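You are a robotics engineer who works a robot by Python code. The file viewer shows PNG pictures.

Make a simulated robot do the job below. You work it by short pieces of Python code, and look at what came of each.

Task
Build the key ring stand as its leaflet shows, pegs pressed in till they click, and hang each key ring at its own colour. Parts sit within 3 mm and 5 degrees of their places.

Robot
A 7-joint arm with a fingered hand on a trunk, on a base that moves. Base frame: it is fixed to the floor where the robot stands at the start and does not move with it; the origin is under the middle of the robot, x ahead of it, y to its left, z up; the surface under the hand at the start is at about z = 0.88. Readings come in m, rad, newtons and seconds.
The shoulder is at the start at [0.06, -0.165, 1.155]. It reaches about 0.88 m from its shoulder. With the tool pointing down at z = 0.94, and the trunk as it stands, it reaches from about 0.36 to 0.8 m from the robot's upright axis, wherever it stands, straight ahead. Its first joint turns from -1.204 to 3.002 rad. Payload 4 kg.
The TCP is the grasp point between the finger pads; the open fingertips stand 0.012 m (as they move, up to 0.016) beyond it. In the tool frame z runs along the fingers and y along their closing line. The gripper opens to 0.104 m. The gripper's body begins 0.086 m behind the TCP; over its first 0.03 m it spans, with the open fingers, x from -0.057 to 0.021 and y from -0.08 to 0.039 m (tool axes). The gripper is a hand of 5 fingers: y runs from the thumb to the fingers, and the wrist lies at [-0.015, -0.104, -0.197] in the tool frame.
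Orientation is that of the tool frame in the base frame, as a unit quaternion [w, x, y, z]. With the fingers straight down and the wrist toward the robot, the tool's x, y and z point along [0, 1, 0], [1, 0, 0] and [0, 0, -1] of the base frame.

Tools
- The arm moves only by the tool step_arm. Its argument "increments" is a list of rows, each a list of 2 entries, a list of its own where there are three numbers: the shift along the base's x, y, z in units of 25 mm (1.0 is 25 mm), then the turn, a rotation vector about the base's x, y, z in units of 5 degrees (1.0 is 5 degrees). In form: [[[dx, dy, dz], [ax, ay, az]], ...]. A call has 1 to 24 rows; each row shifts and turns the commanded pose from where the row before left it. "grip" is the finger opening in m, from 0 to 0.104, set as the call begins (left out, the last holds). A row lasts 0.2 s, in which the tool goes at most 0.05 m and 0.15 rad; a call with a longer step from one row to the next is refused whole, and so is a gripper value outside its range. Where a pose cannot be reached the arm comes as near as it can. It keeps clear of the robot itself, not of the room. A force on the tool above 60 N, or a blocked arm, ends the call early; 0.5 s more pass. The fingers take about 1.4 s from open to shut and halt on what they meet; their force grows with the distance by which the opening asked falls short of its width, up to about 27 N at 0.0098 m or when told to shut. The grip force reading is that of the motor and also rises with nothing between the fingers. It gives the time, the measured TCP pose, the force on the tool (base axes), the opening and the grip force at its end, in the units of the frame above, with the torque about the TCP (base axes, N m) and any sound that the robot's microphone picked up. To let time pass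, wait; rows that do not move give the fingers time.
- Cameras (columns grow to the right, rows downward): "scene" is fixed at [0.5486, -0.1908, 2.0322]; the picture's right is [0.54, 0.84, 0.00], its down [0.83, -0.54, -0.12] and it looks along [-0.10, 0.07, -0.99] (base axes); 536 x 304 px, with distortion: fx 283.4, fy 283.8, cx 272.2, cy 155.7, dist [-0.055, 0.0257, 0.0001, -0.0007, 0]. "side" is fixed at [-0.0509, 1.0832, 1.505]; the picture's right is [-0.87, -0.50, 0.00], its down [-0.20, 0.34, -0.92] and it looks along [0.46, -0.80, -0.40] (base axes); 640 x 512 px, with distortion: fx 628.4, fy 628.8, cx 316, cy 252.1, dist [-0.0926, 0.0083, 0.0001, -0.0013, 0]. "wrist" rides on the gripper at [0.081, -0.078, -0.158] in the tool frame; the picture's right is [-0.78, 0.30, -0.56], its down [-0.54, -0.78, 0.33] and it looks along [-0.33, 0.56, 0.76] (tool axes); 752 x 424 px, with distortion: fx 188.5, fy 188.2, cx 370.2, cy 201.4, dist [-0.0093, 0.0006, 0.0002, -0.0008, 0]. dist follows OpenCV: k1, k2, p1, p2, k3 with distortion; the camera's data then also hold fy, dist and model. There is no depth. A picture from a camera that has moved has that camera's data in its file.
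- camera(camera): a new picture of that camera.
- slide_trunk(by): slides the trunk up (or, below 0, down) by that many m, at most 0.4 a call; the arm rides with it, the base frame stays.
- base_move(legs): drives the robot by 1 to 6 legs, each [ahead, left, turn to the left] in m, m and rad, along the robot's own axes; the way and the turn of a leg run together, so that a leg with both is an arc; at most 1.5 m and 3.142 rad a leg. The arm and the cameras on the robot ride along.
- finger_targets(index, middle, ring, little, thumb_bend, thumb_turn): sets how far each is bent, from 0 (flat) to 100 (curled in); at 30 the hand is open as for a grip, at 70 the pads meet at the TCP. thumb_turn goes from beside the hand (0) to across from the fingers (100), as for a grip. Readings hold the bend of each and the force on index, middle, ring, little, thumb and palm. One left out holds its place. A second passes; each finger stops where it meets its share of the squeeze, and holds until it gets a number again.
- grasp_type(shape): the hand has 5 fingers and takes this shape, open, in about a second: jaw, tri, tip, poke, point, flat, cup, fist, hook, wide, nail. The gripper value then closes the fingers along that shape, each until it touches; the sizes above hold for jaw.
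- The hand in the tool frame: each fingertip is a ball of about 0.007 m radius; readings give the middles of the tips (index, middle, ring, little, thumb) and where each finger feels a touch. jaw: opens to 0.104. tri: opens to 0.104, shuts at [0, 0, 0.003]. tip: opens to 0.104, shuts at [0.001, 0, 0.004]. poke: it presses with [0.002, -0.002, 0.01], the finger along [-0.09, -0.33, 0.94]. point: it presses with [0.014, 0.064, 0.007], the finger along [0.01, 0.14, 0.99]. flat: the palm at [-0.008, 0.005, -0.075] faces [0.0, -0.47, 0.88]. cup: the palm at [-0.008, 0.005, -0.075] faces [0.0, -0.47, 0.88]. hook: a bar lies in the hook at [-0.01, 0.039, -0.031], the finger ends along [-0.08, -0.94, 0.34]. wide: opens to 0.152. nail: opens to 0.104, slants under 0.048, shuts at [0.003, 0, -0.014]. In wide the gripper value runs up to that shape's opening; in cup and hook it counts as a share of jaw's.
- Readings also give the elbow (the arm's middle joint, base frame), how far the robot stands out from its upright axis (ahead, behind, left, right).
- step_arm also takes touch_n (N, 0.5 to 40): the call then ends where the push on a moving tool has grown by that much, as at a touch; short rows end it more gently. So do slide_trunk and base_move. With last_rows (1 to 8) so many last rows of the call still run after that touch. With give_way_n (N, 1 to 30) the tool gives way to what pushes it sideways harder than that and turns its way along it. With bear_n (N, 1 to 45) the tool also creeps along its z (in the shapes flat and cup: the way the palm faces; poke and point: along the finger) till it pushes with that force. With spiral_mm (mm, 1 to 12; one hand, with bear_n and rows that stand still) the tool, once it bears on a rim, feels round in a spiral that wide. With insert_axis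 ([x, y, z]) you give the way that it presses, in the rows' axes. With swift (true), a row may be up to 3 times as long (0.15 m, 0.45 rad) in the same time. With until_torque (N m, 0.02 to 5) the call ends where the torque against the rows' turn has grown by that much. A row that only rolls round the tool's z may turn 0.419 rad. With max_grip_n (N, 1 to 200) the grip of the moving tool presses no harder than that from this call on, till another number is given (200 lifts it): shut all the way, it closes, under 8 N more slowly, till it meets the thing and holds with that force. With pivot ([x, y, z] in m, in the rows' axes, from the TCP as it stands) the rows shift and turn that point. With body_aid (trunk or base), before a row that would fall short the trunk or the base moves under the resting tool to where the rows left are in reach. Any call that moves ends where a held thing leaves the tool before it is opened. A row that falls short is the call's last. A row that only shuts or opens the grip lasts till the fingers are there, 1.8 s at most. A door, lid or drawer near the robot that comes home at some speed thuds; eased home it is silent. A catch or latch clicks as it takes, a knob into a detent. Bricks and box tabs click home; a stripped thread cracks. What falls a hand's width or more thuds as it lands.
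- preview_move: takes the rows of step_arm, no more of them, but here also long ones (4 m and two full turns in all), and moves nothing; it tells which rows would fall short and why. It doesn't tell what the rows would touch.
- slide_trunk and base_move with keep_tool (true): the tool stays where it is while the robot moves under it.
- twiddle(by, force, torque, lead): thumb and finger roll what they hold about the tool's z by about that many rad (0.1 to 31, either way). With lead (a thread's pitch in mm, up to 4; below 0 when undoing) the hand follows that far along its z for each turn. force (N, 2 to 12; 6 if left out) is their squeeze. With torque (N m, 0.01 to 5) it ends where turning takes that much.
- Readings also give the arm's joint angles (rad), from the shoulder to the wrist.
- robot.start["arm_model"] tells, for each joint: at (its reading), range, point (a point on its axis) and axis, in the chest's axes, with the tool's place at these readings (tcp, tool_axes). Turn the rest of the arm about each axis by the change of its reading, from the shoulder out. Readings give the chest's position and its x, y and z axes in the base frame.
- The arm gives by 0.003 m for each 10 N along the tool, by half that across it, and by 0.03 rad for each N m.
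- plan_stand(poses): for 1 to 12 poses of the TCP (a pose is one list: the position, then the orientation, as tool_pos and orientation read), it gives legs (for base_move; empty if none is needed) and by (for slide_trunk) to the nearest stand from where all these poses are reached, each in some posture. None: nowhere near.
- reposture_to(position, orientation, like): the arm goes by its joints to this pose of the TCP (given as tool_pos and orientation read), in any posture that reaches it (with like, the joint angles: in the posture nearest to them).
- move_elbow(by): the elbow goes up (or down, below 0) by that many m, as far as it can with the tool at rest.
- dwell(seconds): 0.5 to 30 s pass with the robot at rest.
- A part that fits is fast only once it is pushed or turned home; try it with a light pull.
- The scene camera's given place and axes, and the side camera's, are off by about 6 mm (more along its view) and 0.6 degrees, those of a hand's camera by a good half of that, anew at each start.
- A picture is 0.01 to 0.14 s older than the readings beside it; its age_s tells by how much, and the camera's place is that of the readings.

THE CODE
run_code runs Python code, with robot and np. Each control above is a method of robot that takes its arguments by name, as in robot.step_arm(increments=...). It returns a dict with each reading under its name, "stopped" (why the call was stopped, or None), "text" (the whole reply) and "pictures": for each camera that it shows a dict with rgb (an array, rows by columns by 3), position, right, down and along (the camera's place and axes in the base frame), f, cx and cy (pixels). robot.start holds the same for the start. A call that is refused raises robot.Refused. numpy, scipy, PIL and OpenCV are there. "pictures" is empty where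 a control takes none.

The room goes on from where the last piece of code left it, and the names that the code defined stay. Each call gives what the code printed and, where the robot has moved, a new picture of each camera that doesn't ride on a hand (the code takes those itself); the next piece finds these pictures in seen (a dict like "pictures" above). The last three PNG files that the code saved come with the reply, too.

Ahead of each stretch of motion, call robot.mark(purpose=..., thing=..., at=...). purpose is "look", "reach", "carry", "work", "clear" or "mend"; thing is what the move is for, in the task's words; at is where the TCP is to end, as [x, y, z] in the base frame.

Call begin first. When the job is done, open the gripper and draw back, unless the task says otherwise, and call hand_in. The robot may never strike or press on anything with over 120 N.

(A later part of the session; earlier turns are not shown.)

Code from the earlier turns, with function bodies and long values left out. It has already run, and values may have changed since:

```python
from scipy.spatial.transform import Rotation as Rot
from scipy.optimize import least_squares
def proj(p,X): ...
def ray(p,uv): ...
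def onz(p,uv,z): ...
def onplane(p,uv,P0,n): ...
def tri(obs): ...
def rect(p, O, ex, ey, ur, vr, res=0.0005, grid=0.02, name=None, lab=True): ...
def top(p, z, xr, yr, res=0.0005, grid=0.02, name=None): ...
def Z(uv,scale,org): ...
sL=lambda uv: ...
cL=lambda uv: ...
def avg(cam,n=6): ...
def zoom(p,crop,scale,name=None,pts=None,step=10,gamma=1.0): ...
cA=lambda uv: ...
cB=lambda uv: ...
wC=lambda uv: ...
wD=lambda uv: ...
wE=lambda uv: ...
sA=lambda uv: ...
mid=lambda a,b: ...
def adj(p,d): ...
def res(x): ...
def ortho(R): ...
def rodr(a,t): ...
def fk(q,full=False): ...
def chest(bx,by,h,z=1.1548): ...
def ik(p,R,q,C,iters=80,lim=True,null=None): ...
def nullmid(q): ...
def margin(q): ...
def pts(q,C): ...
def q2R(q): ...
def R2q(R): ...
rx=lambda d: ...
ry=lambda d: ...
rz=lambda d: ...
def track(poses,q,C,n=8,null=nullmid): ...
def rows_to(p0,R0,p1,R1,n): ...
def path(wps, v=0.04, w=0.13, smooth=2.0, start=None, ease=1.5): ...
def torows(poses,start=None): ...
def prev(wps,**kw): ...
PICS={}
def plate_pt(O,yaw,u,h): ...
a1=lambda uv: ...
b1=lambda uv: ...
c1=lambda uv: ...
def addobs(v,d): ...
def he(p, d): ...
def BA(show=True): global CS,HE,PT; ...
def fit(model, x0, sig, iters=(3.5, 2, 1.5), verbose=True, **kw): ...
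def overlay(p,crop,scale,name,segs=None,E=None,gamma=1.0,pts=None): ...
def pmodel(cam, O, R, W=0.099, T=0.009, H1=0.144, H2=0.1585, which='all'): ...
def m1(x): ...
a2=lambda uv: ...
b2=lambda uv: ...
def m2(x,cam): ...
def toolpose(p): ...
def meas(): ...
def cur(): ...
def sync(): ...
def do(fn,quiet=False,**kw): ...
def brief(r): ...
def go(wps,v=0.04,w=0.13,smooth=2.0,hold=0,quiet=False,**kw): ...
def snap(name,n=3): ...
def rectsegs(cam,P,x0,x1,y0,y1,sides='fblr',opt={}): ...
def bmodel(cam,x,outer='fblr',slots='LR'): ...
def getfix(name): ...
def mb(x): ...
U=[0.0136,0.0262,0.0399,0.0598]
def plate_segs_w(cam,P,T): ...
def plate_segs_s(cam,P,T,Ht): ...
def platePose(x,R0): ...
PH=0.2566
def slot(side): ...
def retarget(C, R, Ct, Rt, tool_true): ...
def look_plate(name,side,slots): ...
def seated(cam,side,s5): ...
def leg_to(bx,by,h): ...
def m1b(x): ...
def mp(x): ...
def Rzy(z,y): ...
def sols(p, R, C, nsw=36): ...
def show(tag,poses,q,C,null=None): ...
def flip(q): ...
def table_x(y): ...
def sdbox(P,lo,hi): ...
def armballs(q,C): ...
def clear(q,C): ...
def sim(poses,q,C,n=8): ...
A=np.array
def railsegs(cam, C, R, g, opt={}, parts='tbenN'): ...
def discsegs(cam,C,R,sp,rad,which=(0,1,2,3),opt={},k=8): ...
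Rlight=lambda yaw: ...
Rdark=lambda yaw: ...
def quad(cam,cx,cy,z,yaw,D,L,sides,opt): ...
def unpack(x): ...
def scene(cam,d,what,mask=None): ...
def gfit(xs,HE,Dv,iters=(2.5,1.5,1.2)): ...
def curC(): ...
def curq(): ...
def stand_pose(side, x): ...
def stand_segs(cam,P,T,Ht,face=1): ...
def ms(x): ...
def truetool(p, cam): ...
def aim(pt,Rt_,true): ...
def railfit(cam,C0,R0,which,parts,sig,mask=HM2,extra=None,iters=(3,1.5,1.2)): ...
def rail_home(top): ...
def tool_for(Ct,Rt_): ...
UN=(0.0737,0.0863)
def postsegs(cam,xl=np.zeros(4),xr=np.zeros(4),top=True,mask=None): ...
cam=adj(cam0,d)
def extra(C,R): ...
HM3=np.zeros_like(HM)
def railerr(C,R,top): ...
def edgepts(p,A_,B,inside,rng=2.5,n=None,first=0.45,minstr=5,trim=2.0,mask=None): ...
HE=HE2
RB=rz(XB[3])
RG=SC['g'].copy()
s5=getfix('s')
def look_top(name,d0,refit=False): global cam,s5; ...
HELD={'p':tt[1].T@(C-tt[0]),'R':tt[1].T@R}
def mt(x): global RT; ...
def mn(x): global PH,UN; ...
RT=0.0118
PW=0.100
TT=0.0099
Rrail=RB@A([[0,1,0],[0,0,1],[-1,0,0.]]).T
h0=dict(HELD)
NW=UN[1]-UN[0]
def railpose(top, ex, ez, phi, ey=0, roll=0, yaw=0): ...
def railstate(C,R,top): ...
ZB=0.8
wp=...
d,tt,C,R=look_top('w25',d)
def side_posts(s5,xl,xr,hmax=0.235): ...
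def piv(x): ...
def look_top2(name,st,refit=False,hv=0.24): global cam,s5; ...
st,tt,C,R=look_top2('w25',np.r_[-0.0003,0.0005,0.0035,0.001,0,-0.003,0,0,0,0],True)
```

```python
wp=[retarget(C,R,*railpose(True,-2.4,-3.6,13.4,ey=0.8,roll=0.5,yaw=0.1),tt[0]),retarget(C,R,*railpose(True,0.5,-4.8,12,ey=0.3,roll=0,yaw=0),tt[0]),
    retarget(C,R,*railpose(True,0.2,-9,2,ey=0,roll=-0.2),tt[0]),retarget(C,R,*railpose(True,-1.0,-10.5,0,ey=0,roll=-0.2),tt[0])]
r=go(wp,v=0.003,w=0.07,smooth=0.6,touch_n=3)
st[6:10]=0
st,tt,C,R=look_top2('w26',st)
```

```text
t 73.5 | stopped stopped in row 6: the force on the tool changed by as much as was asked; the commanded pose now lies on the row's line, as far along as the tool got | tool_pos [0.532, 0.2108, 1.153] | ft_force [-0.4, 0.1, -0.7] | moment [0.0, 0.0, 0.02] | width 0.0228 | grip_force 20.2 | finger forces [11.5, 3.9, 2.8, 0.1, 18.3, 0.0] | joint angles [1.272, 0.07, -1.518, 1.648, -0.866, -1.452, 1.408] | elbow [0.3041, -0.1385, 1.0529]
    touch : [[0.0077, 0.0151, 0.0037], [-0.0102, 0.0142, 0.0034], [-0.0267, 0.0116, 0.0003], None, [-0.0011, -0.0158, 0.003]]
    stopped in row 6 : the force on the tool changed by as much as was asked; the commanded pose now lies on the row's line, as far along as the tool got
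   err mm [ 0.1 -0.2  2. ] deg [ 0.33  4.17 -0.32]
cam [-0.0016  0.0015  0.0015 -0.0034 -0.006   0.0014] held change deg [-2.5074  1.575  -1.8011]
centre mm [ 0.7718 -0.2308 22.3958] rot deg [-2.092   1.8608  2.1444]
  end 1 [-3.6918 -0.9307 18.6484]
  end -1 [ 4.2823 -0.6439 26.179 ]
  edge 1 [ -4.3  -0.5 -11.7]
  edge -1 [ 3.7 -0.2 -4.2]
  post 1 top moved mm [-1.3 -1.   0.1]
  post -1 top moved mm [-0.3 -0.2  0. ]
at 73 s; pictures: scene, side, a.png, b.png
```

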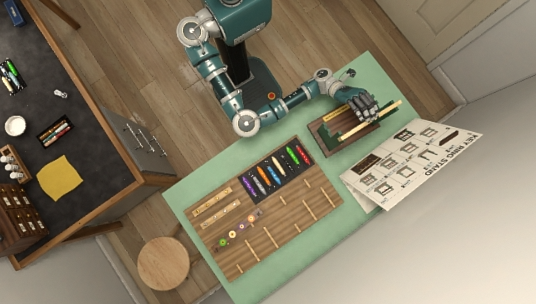

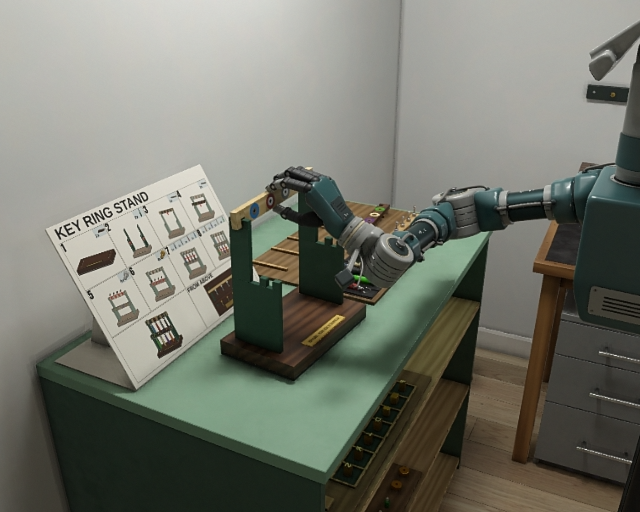

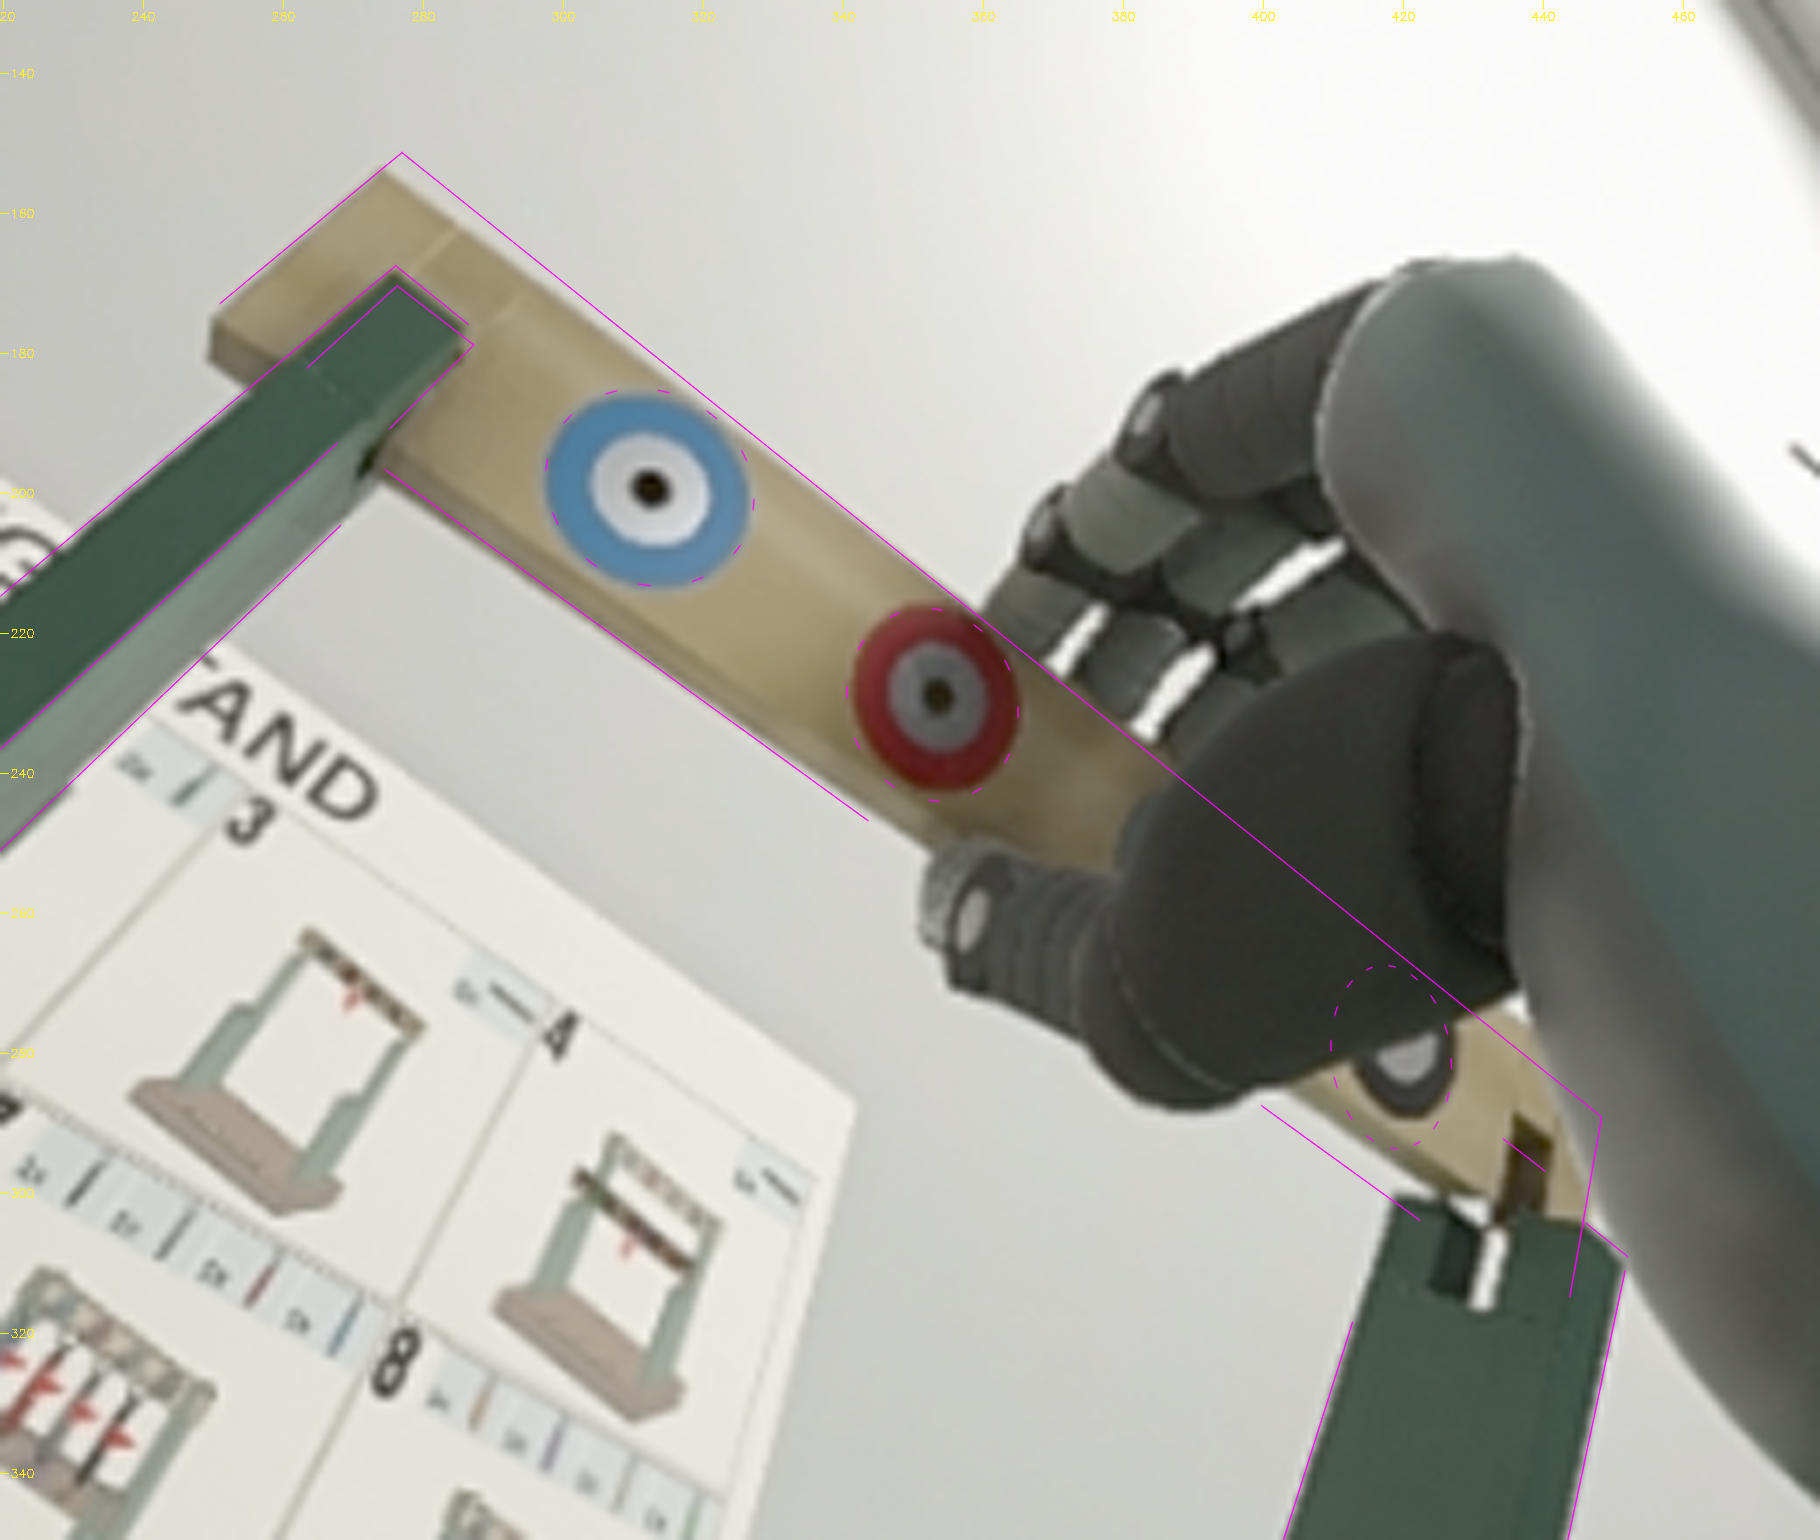

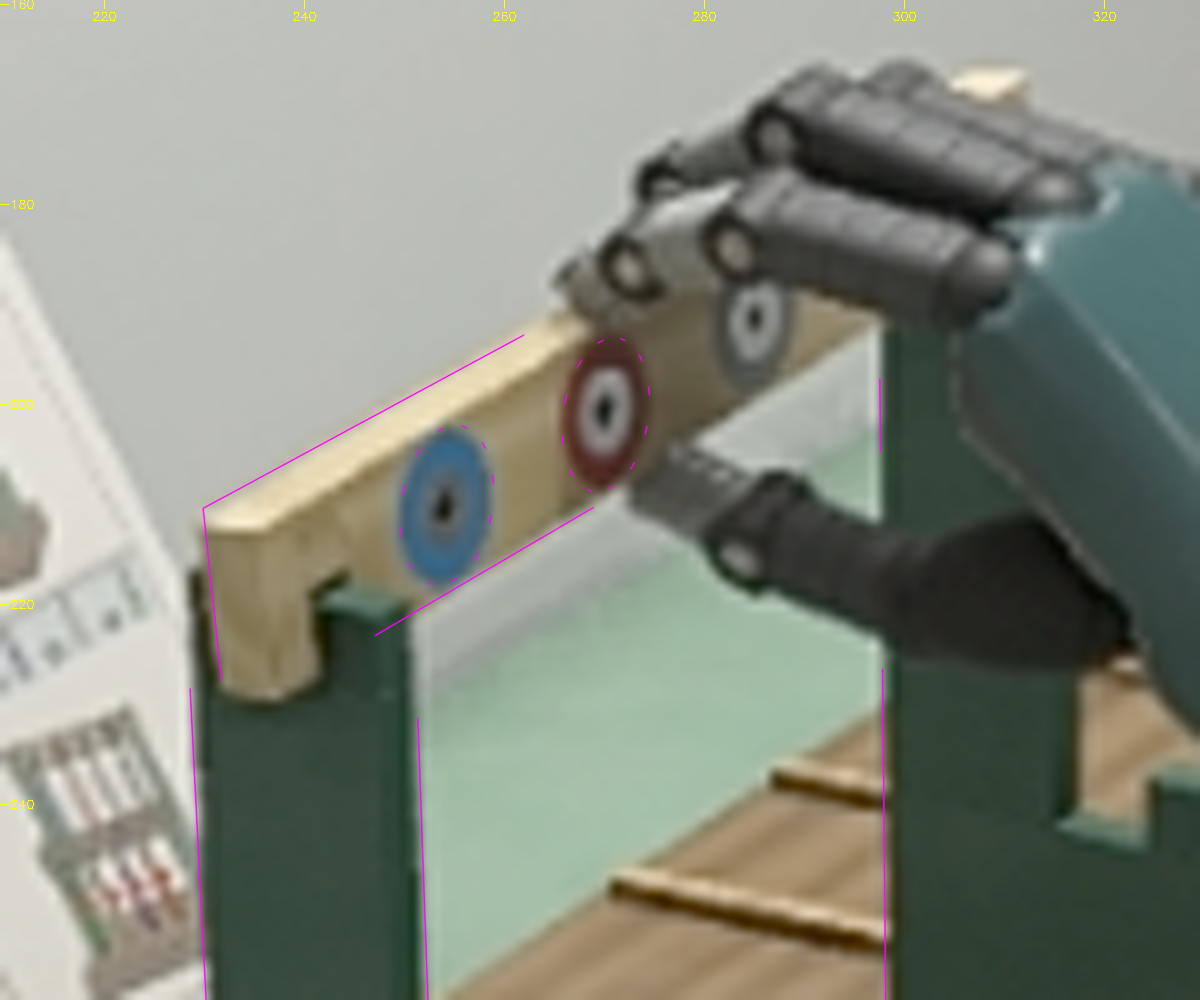

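```python
def held_init(name,ptsuv,d=None):
    p=PICS[name];c=he(p,HE);tp,tR=toolpose(p)
    def res(x):
        C=tp+tR@(HELD['p']+x[:3]);R=tR@Rot.from_rotvec(x[3:]).as_matrix()@HELD['R']
        return np.r_[np.concatenate([(proj(c,C+R@A(X))-uv)/0.4 for X,uv in ptsuv]),x/([.001]*3+[.05]*3)]
    x=least_squares(res,np.zeros(6)).x;HELD.update(p=HELD['p']+x[:3],R=Rot.from_rotvec(x[3:]).as_matrix()@HELD['R']);print(x,np.round(res(x)[:-6]*0.4,1))
zz=lambda uv:Z(uv,7,(220,130));L,H=RG[:2]
held_init('w26',[((0.072,0,0),zz((650,488))),((0.024,0,0),zz((937,695))),((L/2,H/2,0),zz((383,168))),((L/2,-H/2,0),zz((209,320))),((-0.0994,0,0),zz((1515,1114))),((-0.1104,0,0),zz((1553,1137)))])
st[6:10]=0
st,tt,C,R=look_top2('w26',st,True)
zoom(cam,(400,265,465,335),20,'c.png',gamma=0.5)
```

```text
[-0.0001  0.0017 -0.      0.0401 -0.007  -0.031 ] [-0.7  0.9  0.3 -0.5 -2.2  1.9 -1.5  2.5  1.  -4.7  1.7 -3.9]
cam [-0.0015  0.0018  0.0014 -0.0024 -0.0074 -0.0007] held change deg [ 0.047   0.2083 -0.0978]
centre mm [ 0.541  -0.1268 24.3151] rot deg [-3.9664  4.045   1.6146]
  end 1 [-3.7095 -1.4711 17.2411]
  end -1 [ 2.7066 -0.8854 31.5357]
  edge 1 [ -4.3  -1.2 -13.6]
  edge -1 [ 2.1 -0.6  0.7]
  post 1 top moved mm [-1.2 -1.1  0.1]
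  post -1 top moved mm [-0.4 -0.4  0.1]
at 73 s; pictures: a.png, b.png, c.png
```

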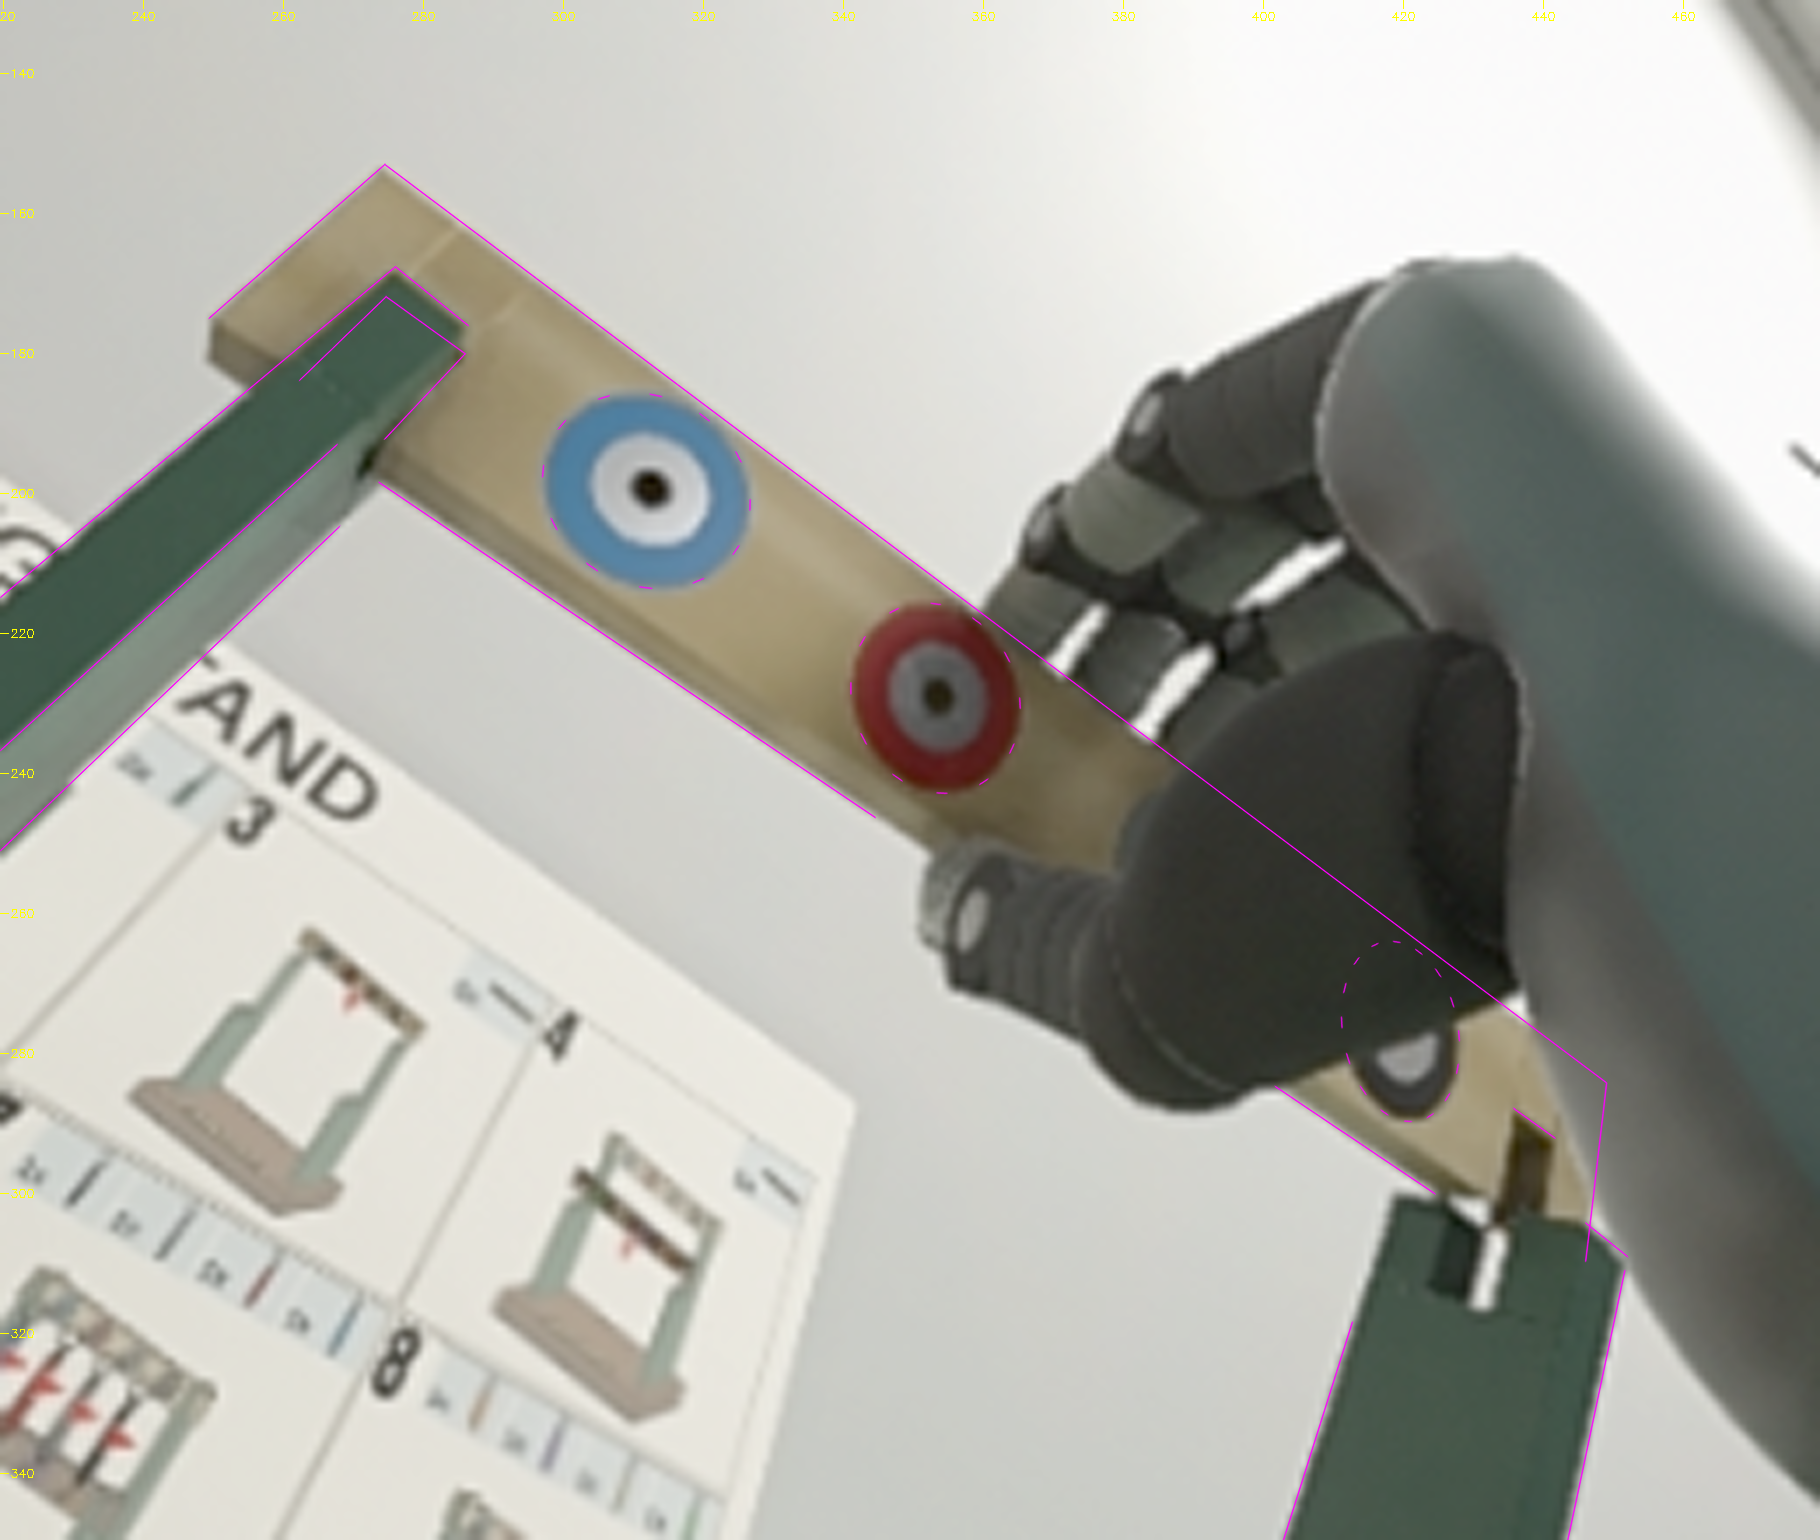

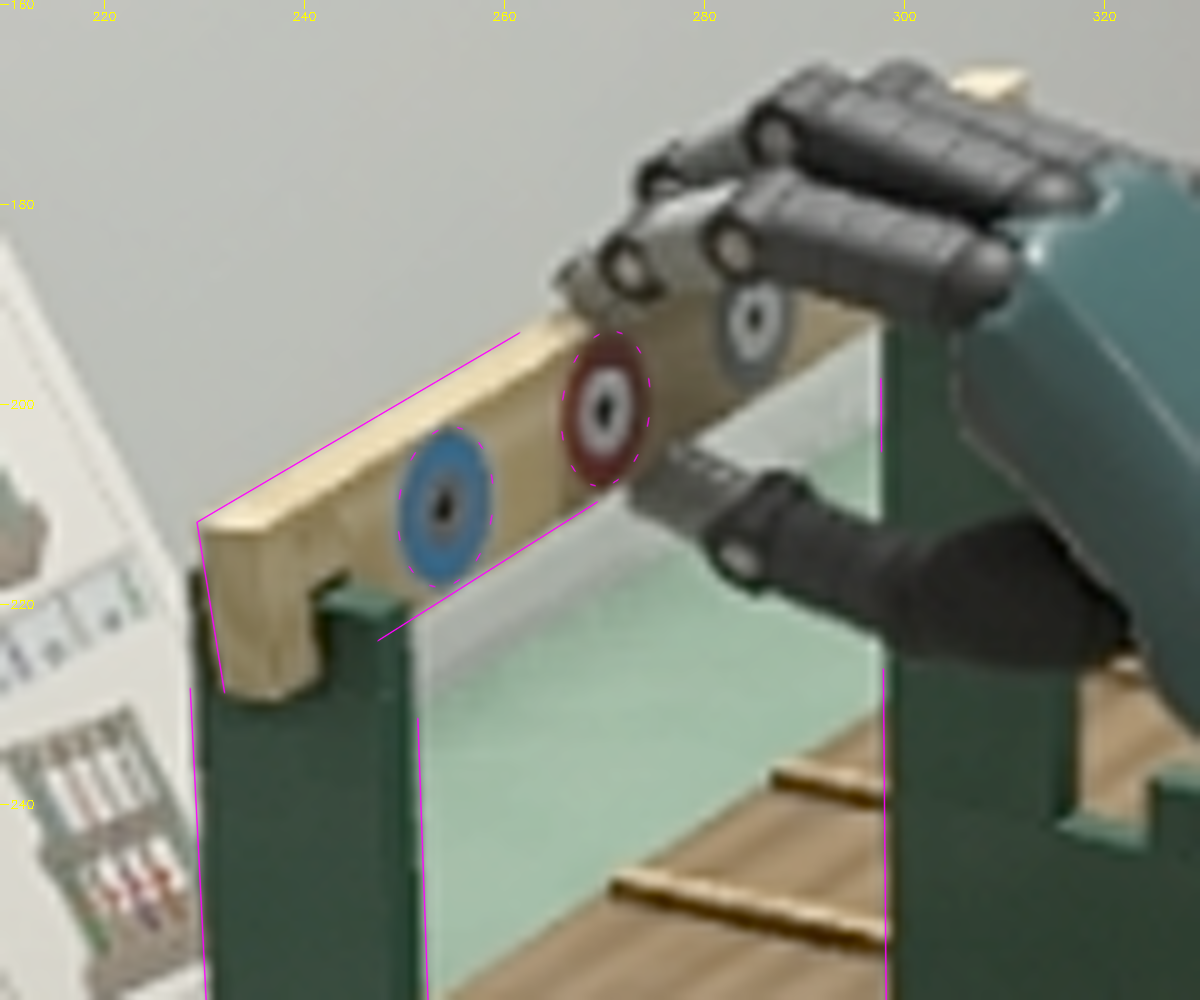

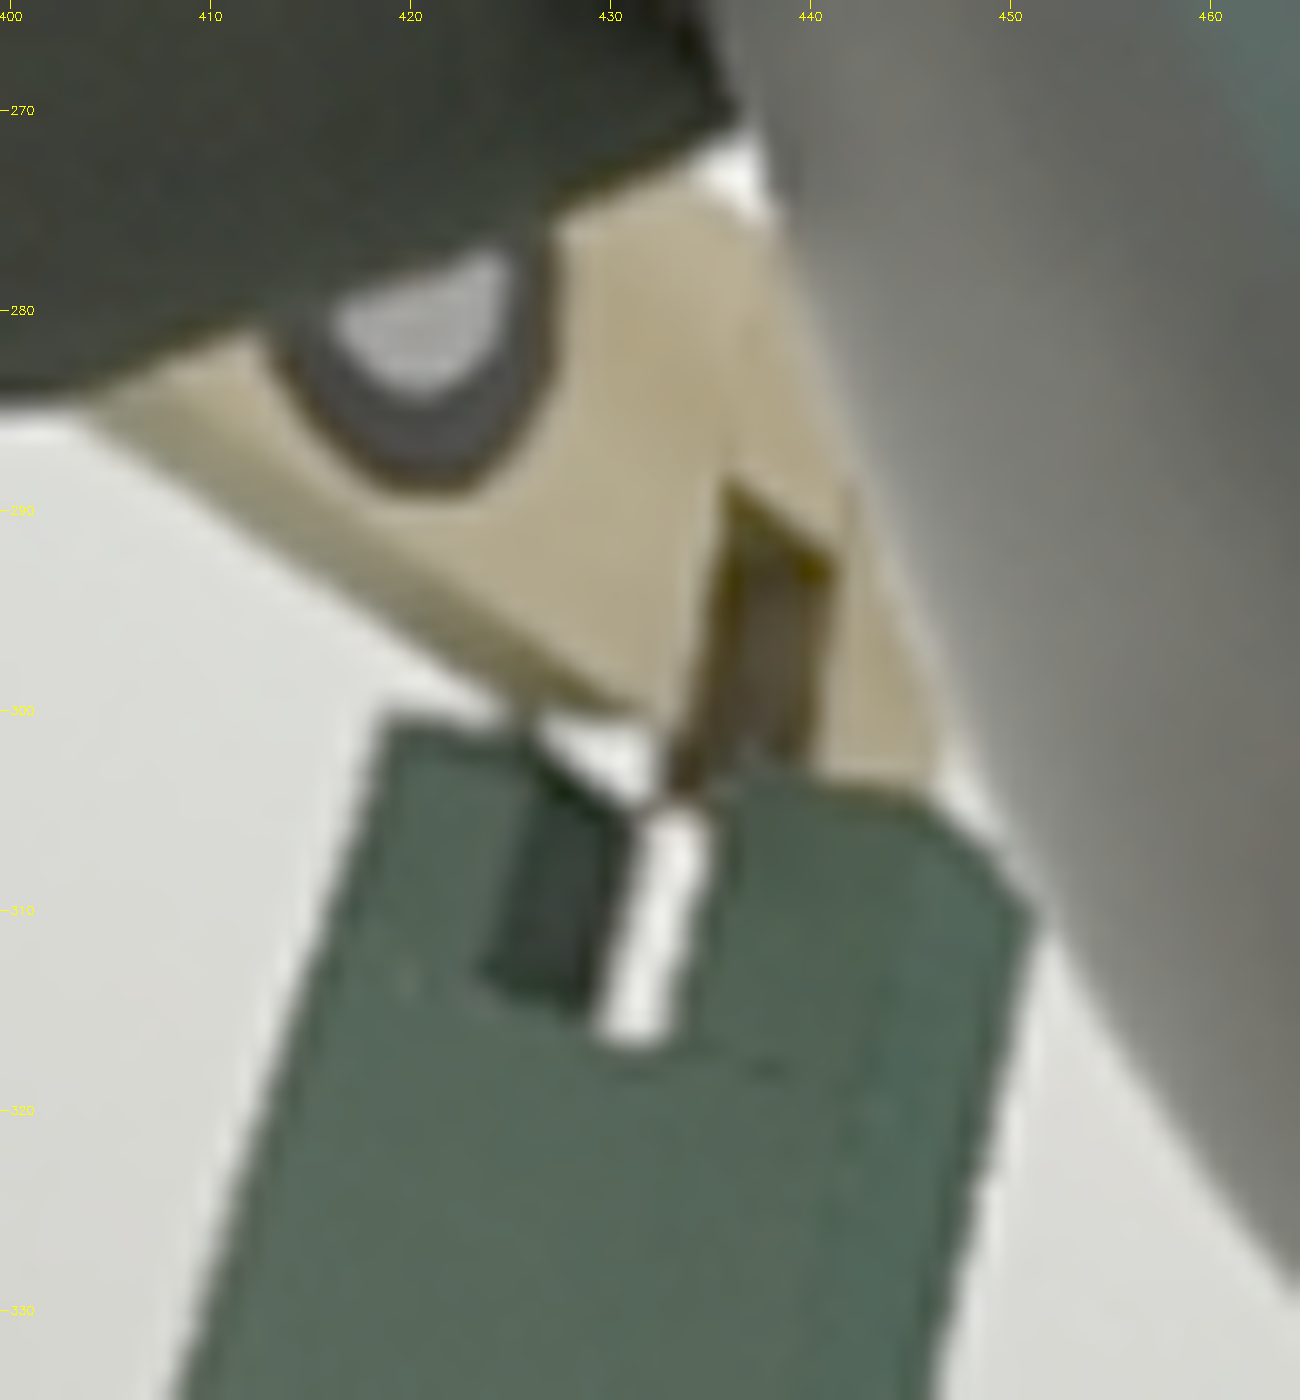

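```python
wp=[retarget(C,R,*railpose(True,-1.1,-5.3,0.5,ey=-0.85,roll=-3.9,yaw=0.2),tt[0])+(0.7,),retarget(C,R,*railpose(True,-1.1,-11,0,ey=-0.75,roll=-0.3,yaw=0.2),tt[0])]
r=go(wp,v=0.003,w=0.03,smooth=0.6,touch_n=4,hold=1)
h0=dict(HELD);st,tt,C,R=look_top2('w27',st)
```

```text
t 75.7 | stopped None | tool_pos [0.5296, 0.208, 1.1478] | ft_force [-0.9, -0.3, -0.5] | moment [0.02, -0.02, -0.01] | width 0.0228 | grip_force 21.6 | finger forces [12.4, 4.0, 2.5, 0.0, 19.5, 0.0] | joint angles [1.239, 0.044, -1.541, 1.585, -0.986, -1.499, 1.494] | elbow [0.2979, -0.1299, 1.0467]
    touch : [[0.005, 0.0148, 0.0042], [-0.011, 0.013, 0.0027], [-0.0271, 0.011, -0.0007], None, [-0.0004, -0.0164, 0.0028]]
   err mm [ 1.  -0.1 -0.4] deg [-0.07 -0.27  0.19]
cam [-0.0029  0.0017  0.0013 -0.0016 -0.0093 -0.0039] held change deg [ 0.2035 -0.3453  2.4588]
centre mm [-1.7686 -1.3091 18.5466] rot deg [ 2.1501 -0.1903 -0.0917]
  end 1 [-1.5571 -0.8204 22.4944]
  end -1 [-1.8796 -0.6724 14.6202]
  edge 1 [-2.1 -0.8 -7.5]
  edge -1 [ -2.5  -0.7 -15.3]
  post 1 top moved mm [-1.4  0.8  0.2]
  post -1 top moved mm [-0.6 -1.4  0.1]
at 76 s; pictures: scene, side, a.png, b.png
```

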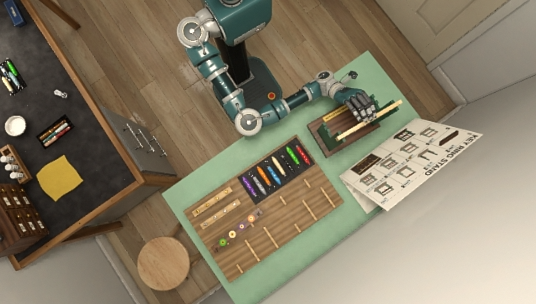

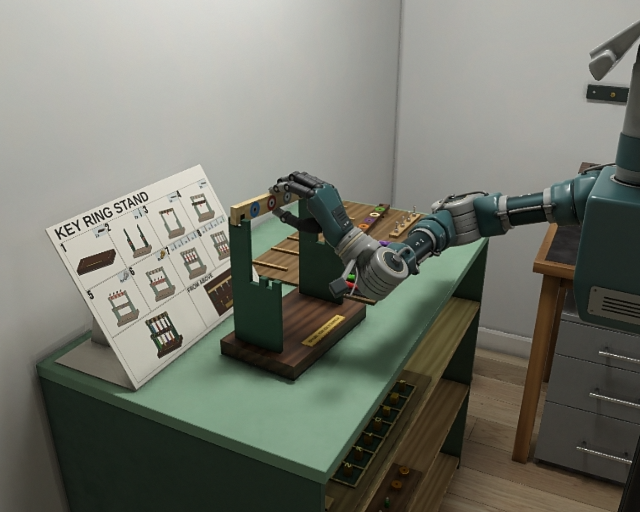

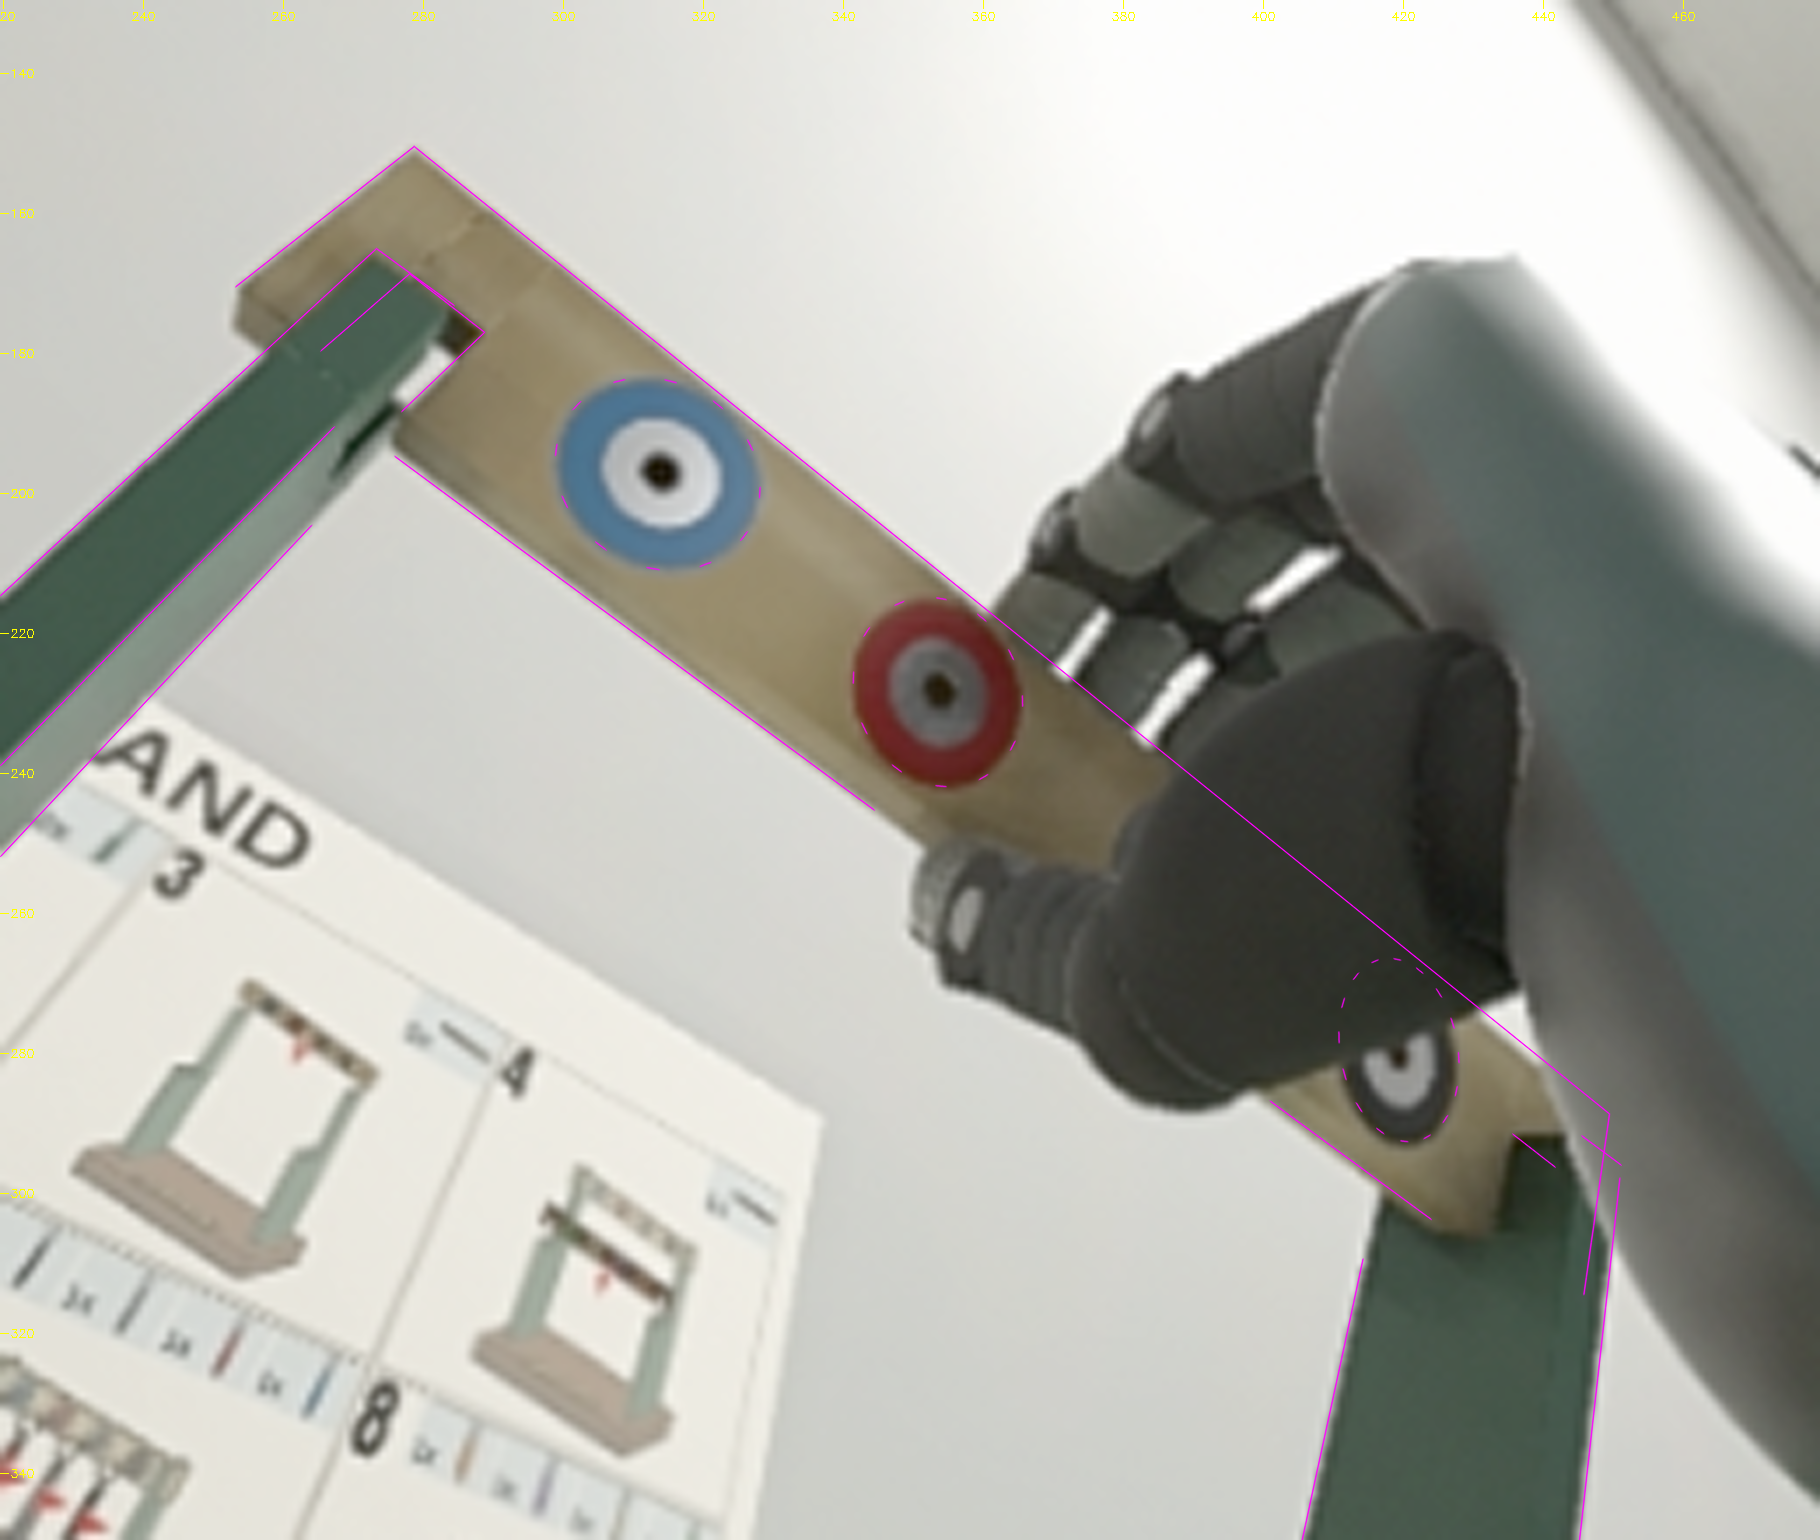

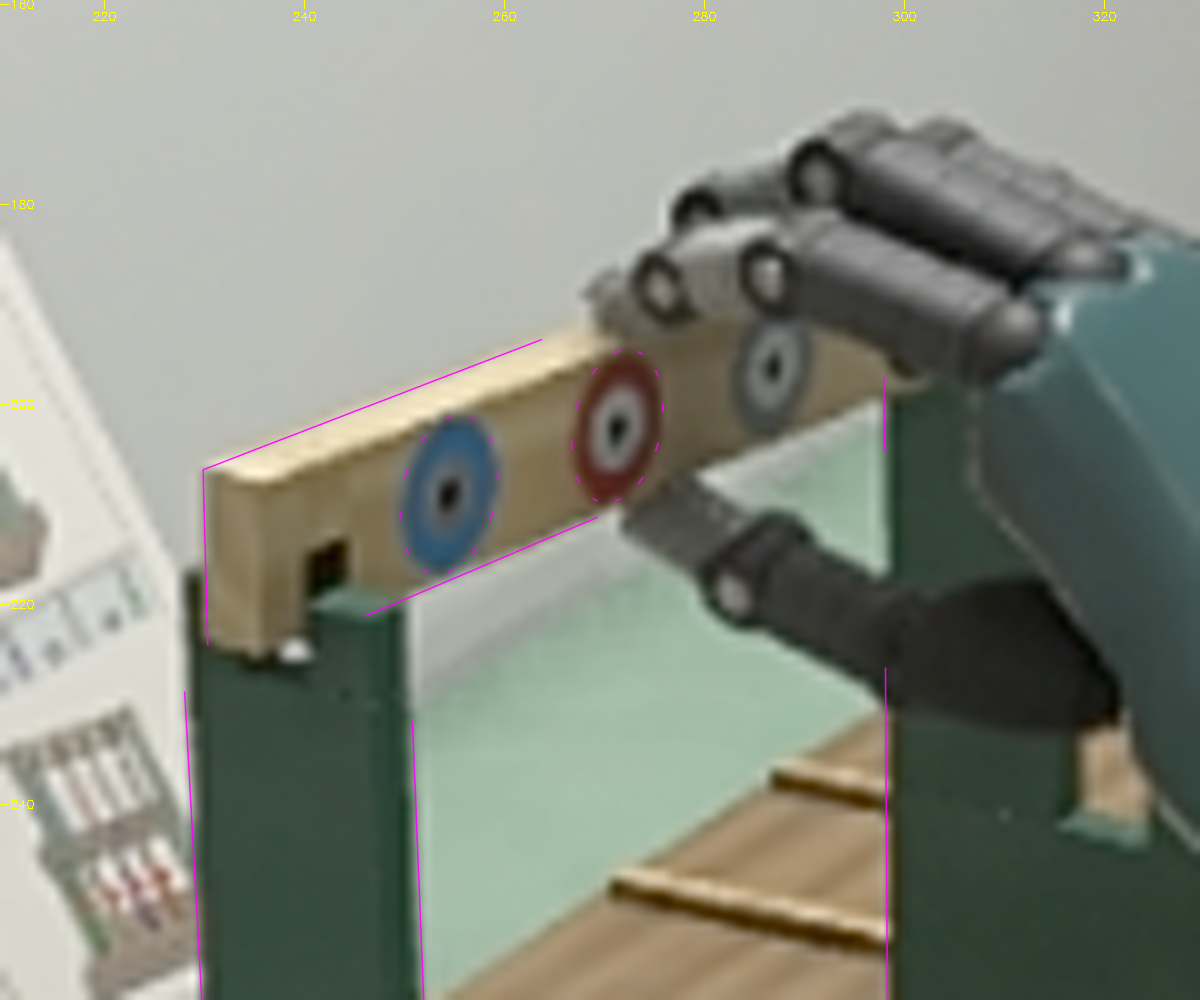

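```python
wp=[retarget(C,R,*railpose(True,-2.0,-10.8,0,ey=0.55,roll=1.0,yaw=0.0),tt[0])+(0.5,),retarget(C,R,*railpose(True,-1.9,-13,0,ey=0.55,roll=0.2,yaw=0.0),tt[0])+(0.7,),retarget(C,R,*railpose(True,-1.6,-30,0,ey=0.55,roll=0,yaw=0.0),tt[0])]
r=go(wp,v=0.003,w=0.03,smooth=0.6,touch_n=4)
p=snap('w28');s5=getfix('s');zoom(p,(220,130,480,350),7,'a.png',gamma=0.6);zoom(s5,(210,160,330,260),10,'b.png',gamma=0.7)
```

```text
t 77.9 | stopped None | tool_pos [0.5314, 0.2112, 1.1287] | ft_force [-0.9, 0.3, 0.6] | moment [0.07, -0.02, 0.01] | width 0.0228 | grip_force 21.7 | finger forces [13.1, 4.1, 2.5, 0.0, 19.3, 0.0] | joint angles [1.23, 0.045, -1.573, 1.573, -0.984, -1.496, 1.496] | elbow [0.2983, -0.1316, 1.0413]
    touch : [[0.0062, 0.0145, 0.0042], [-0.0107, 0.0129, 0.003], [-0.0274, 0.011, 0.0005], None, [-0.0006, -0.0159, 0.0034]]
   err mm [1.3 0.4 0.6] deg [0.12 0.02 0.03]
at 78 s; pictures: scene, side, a.png, b.png
```

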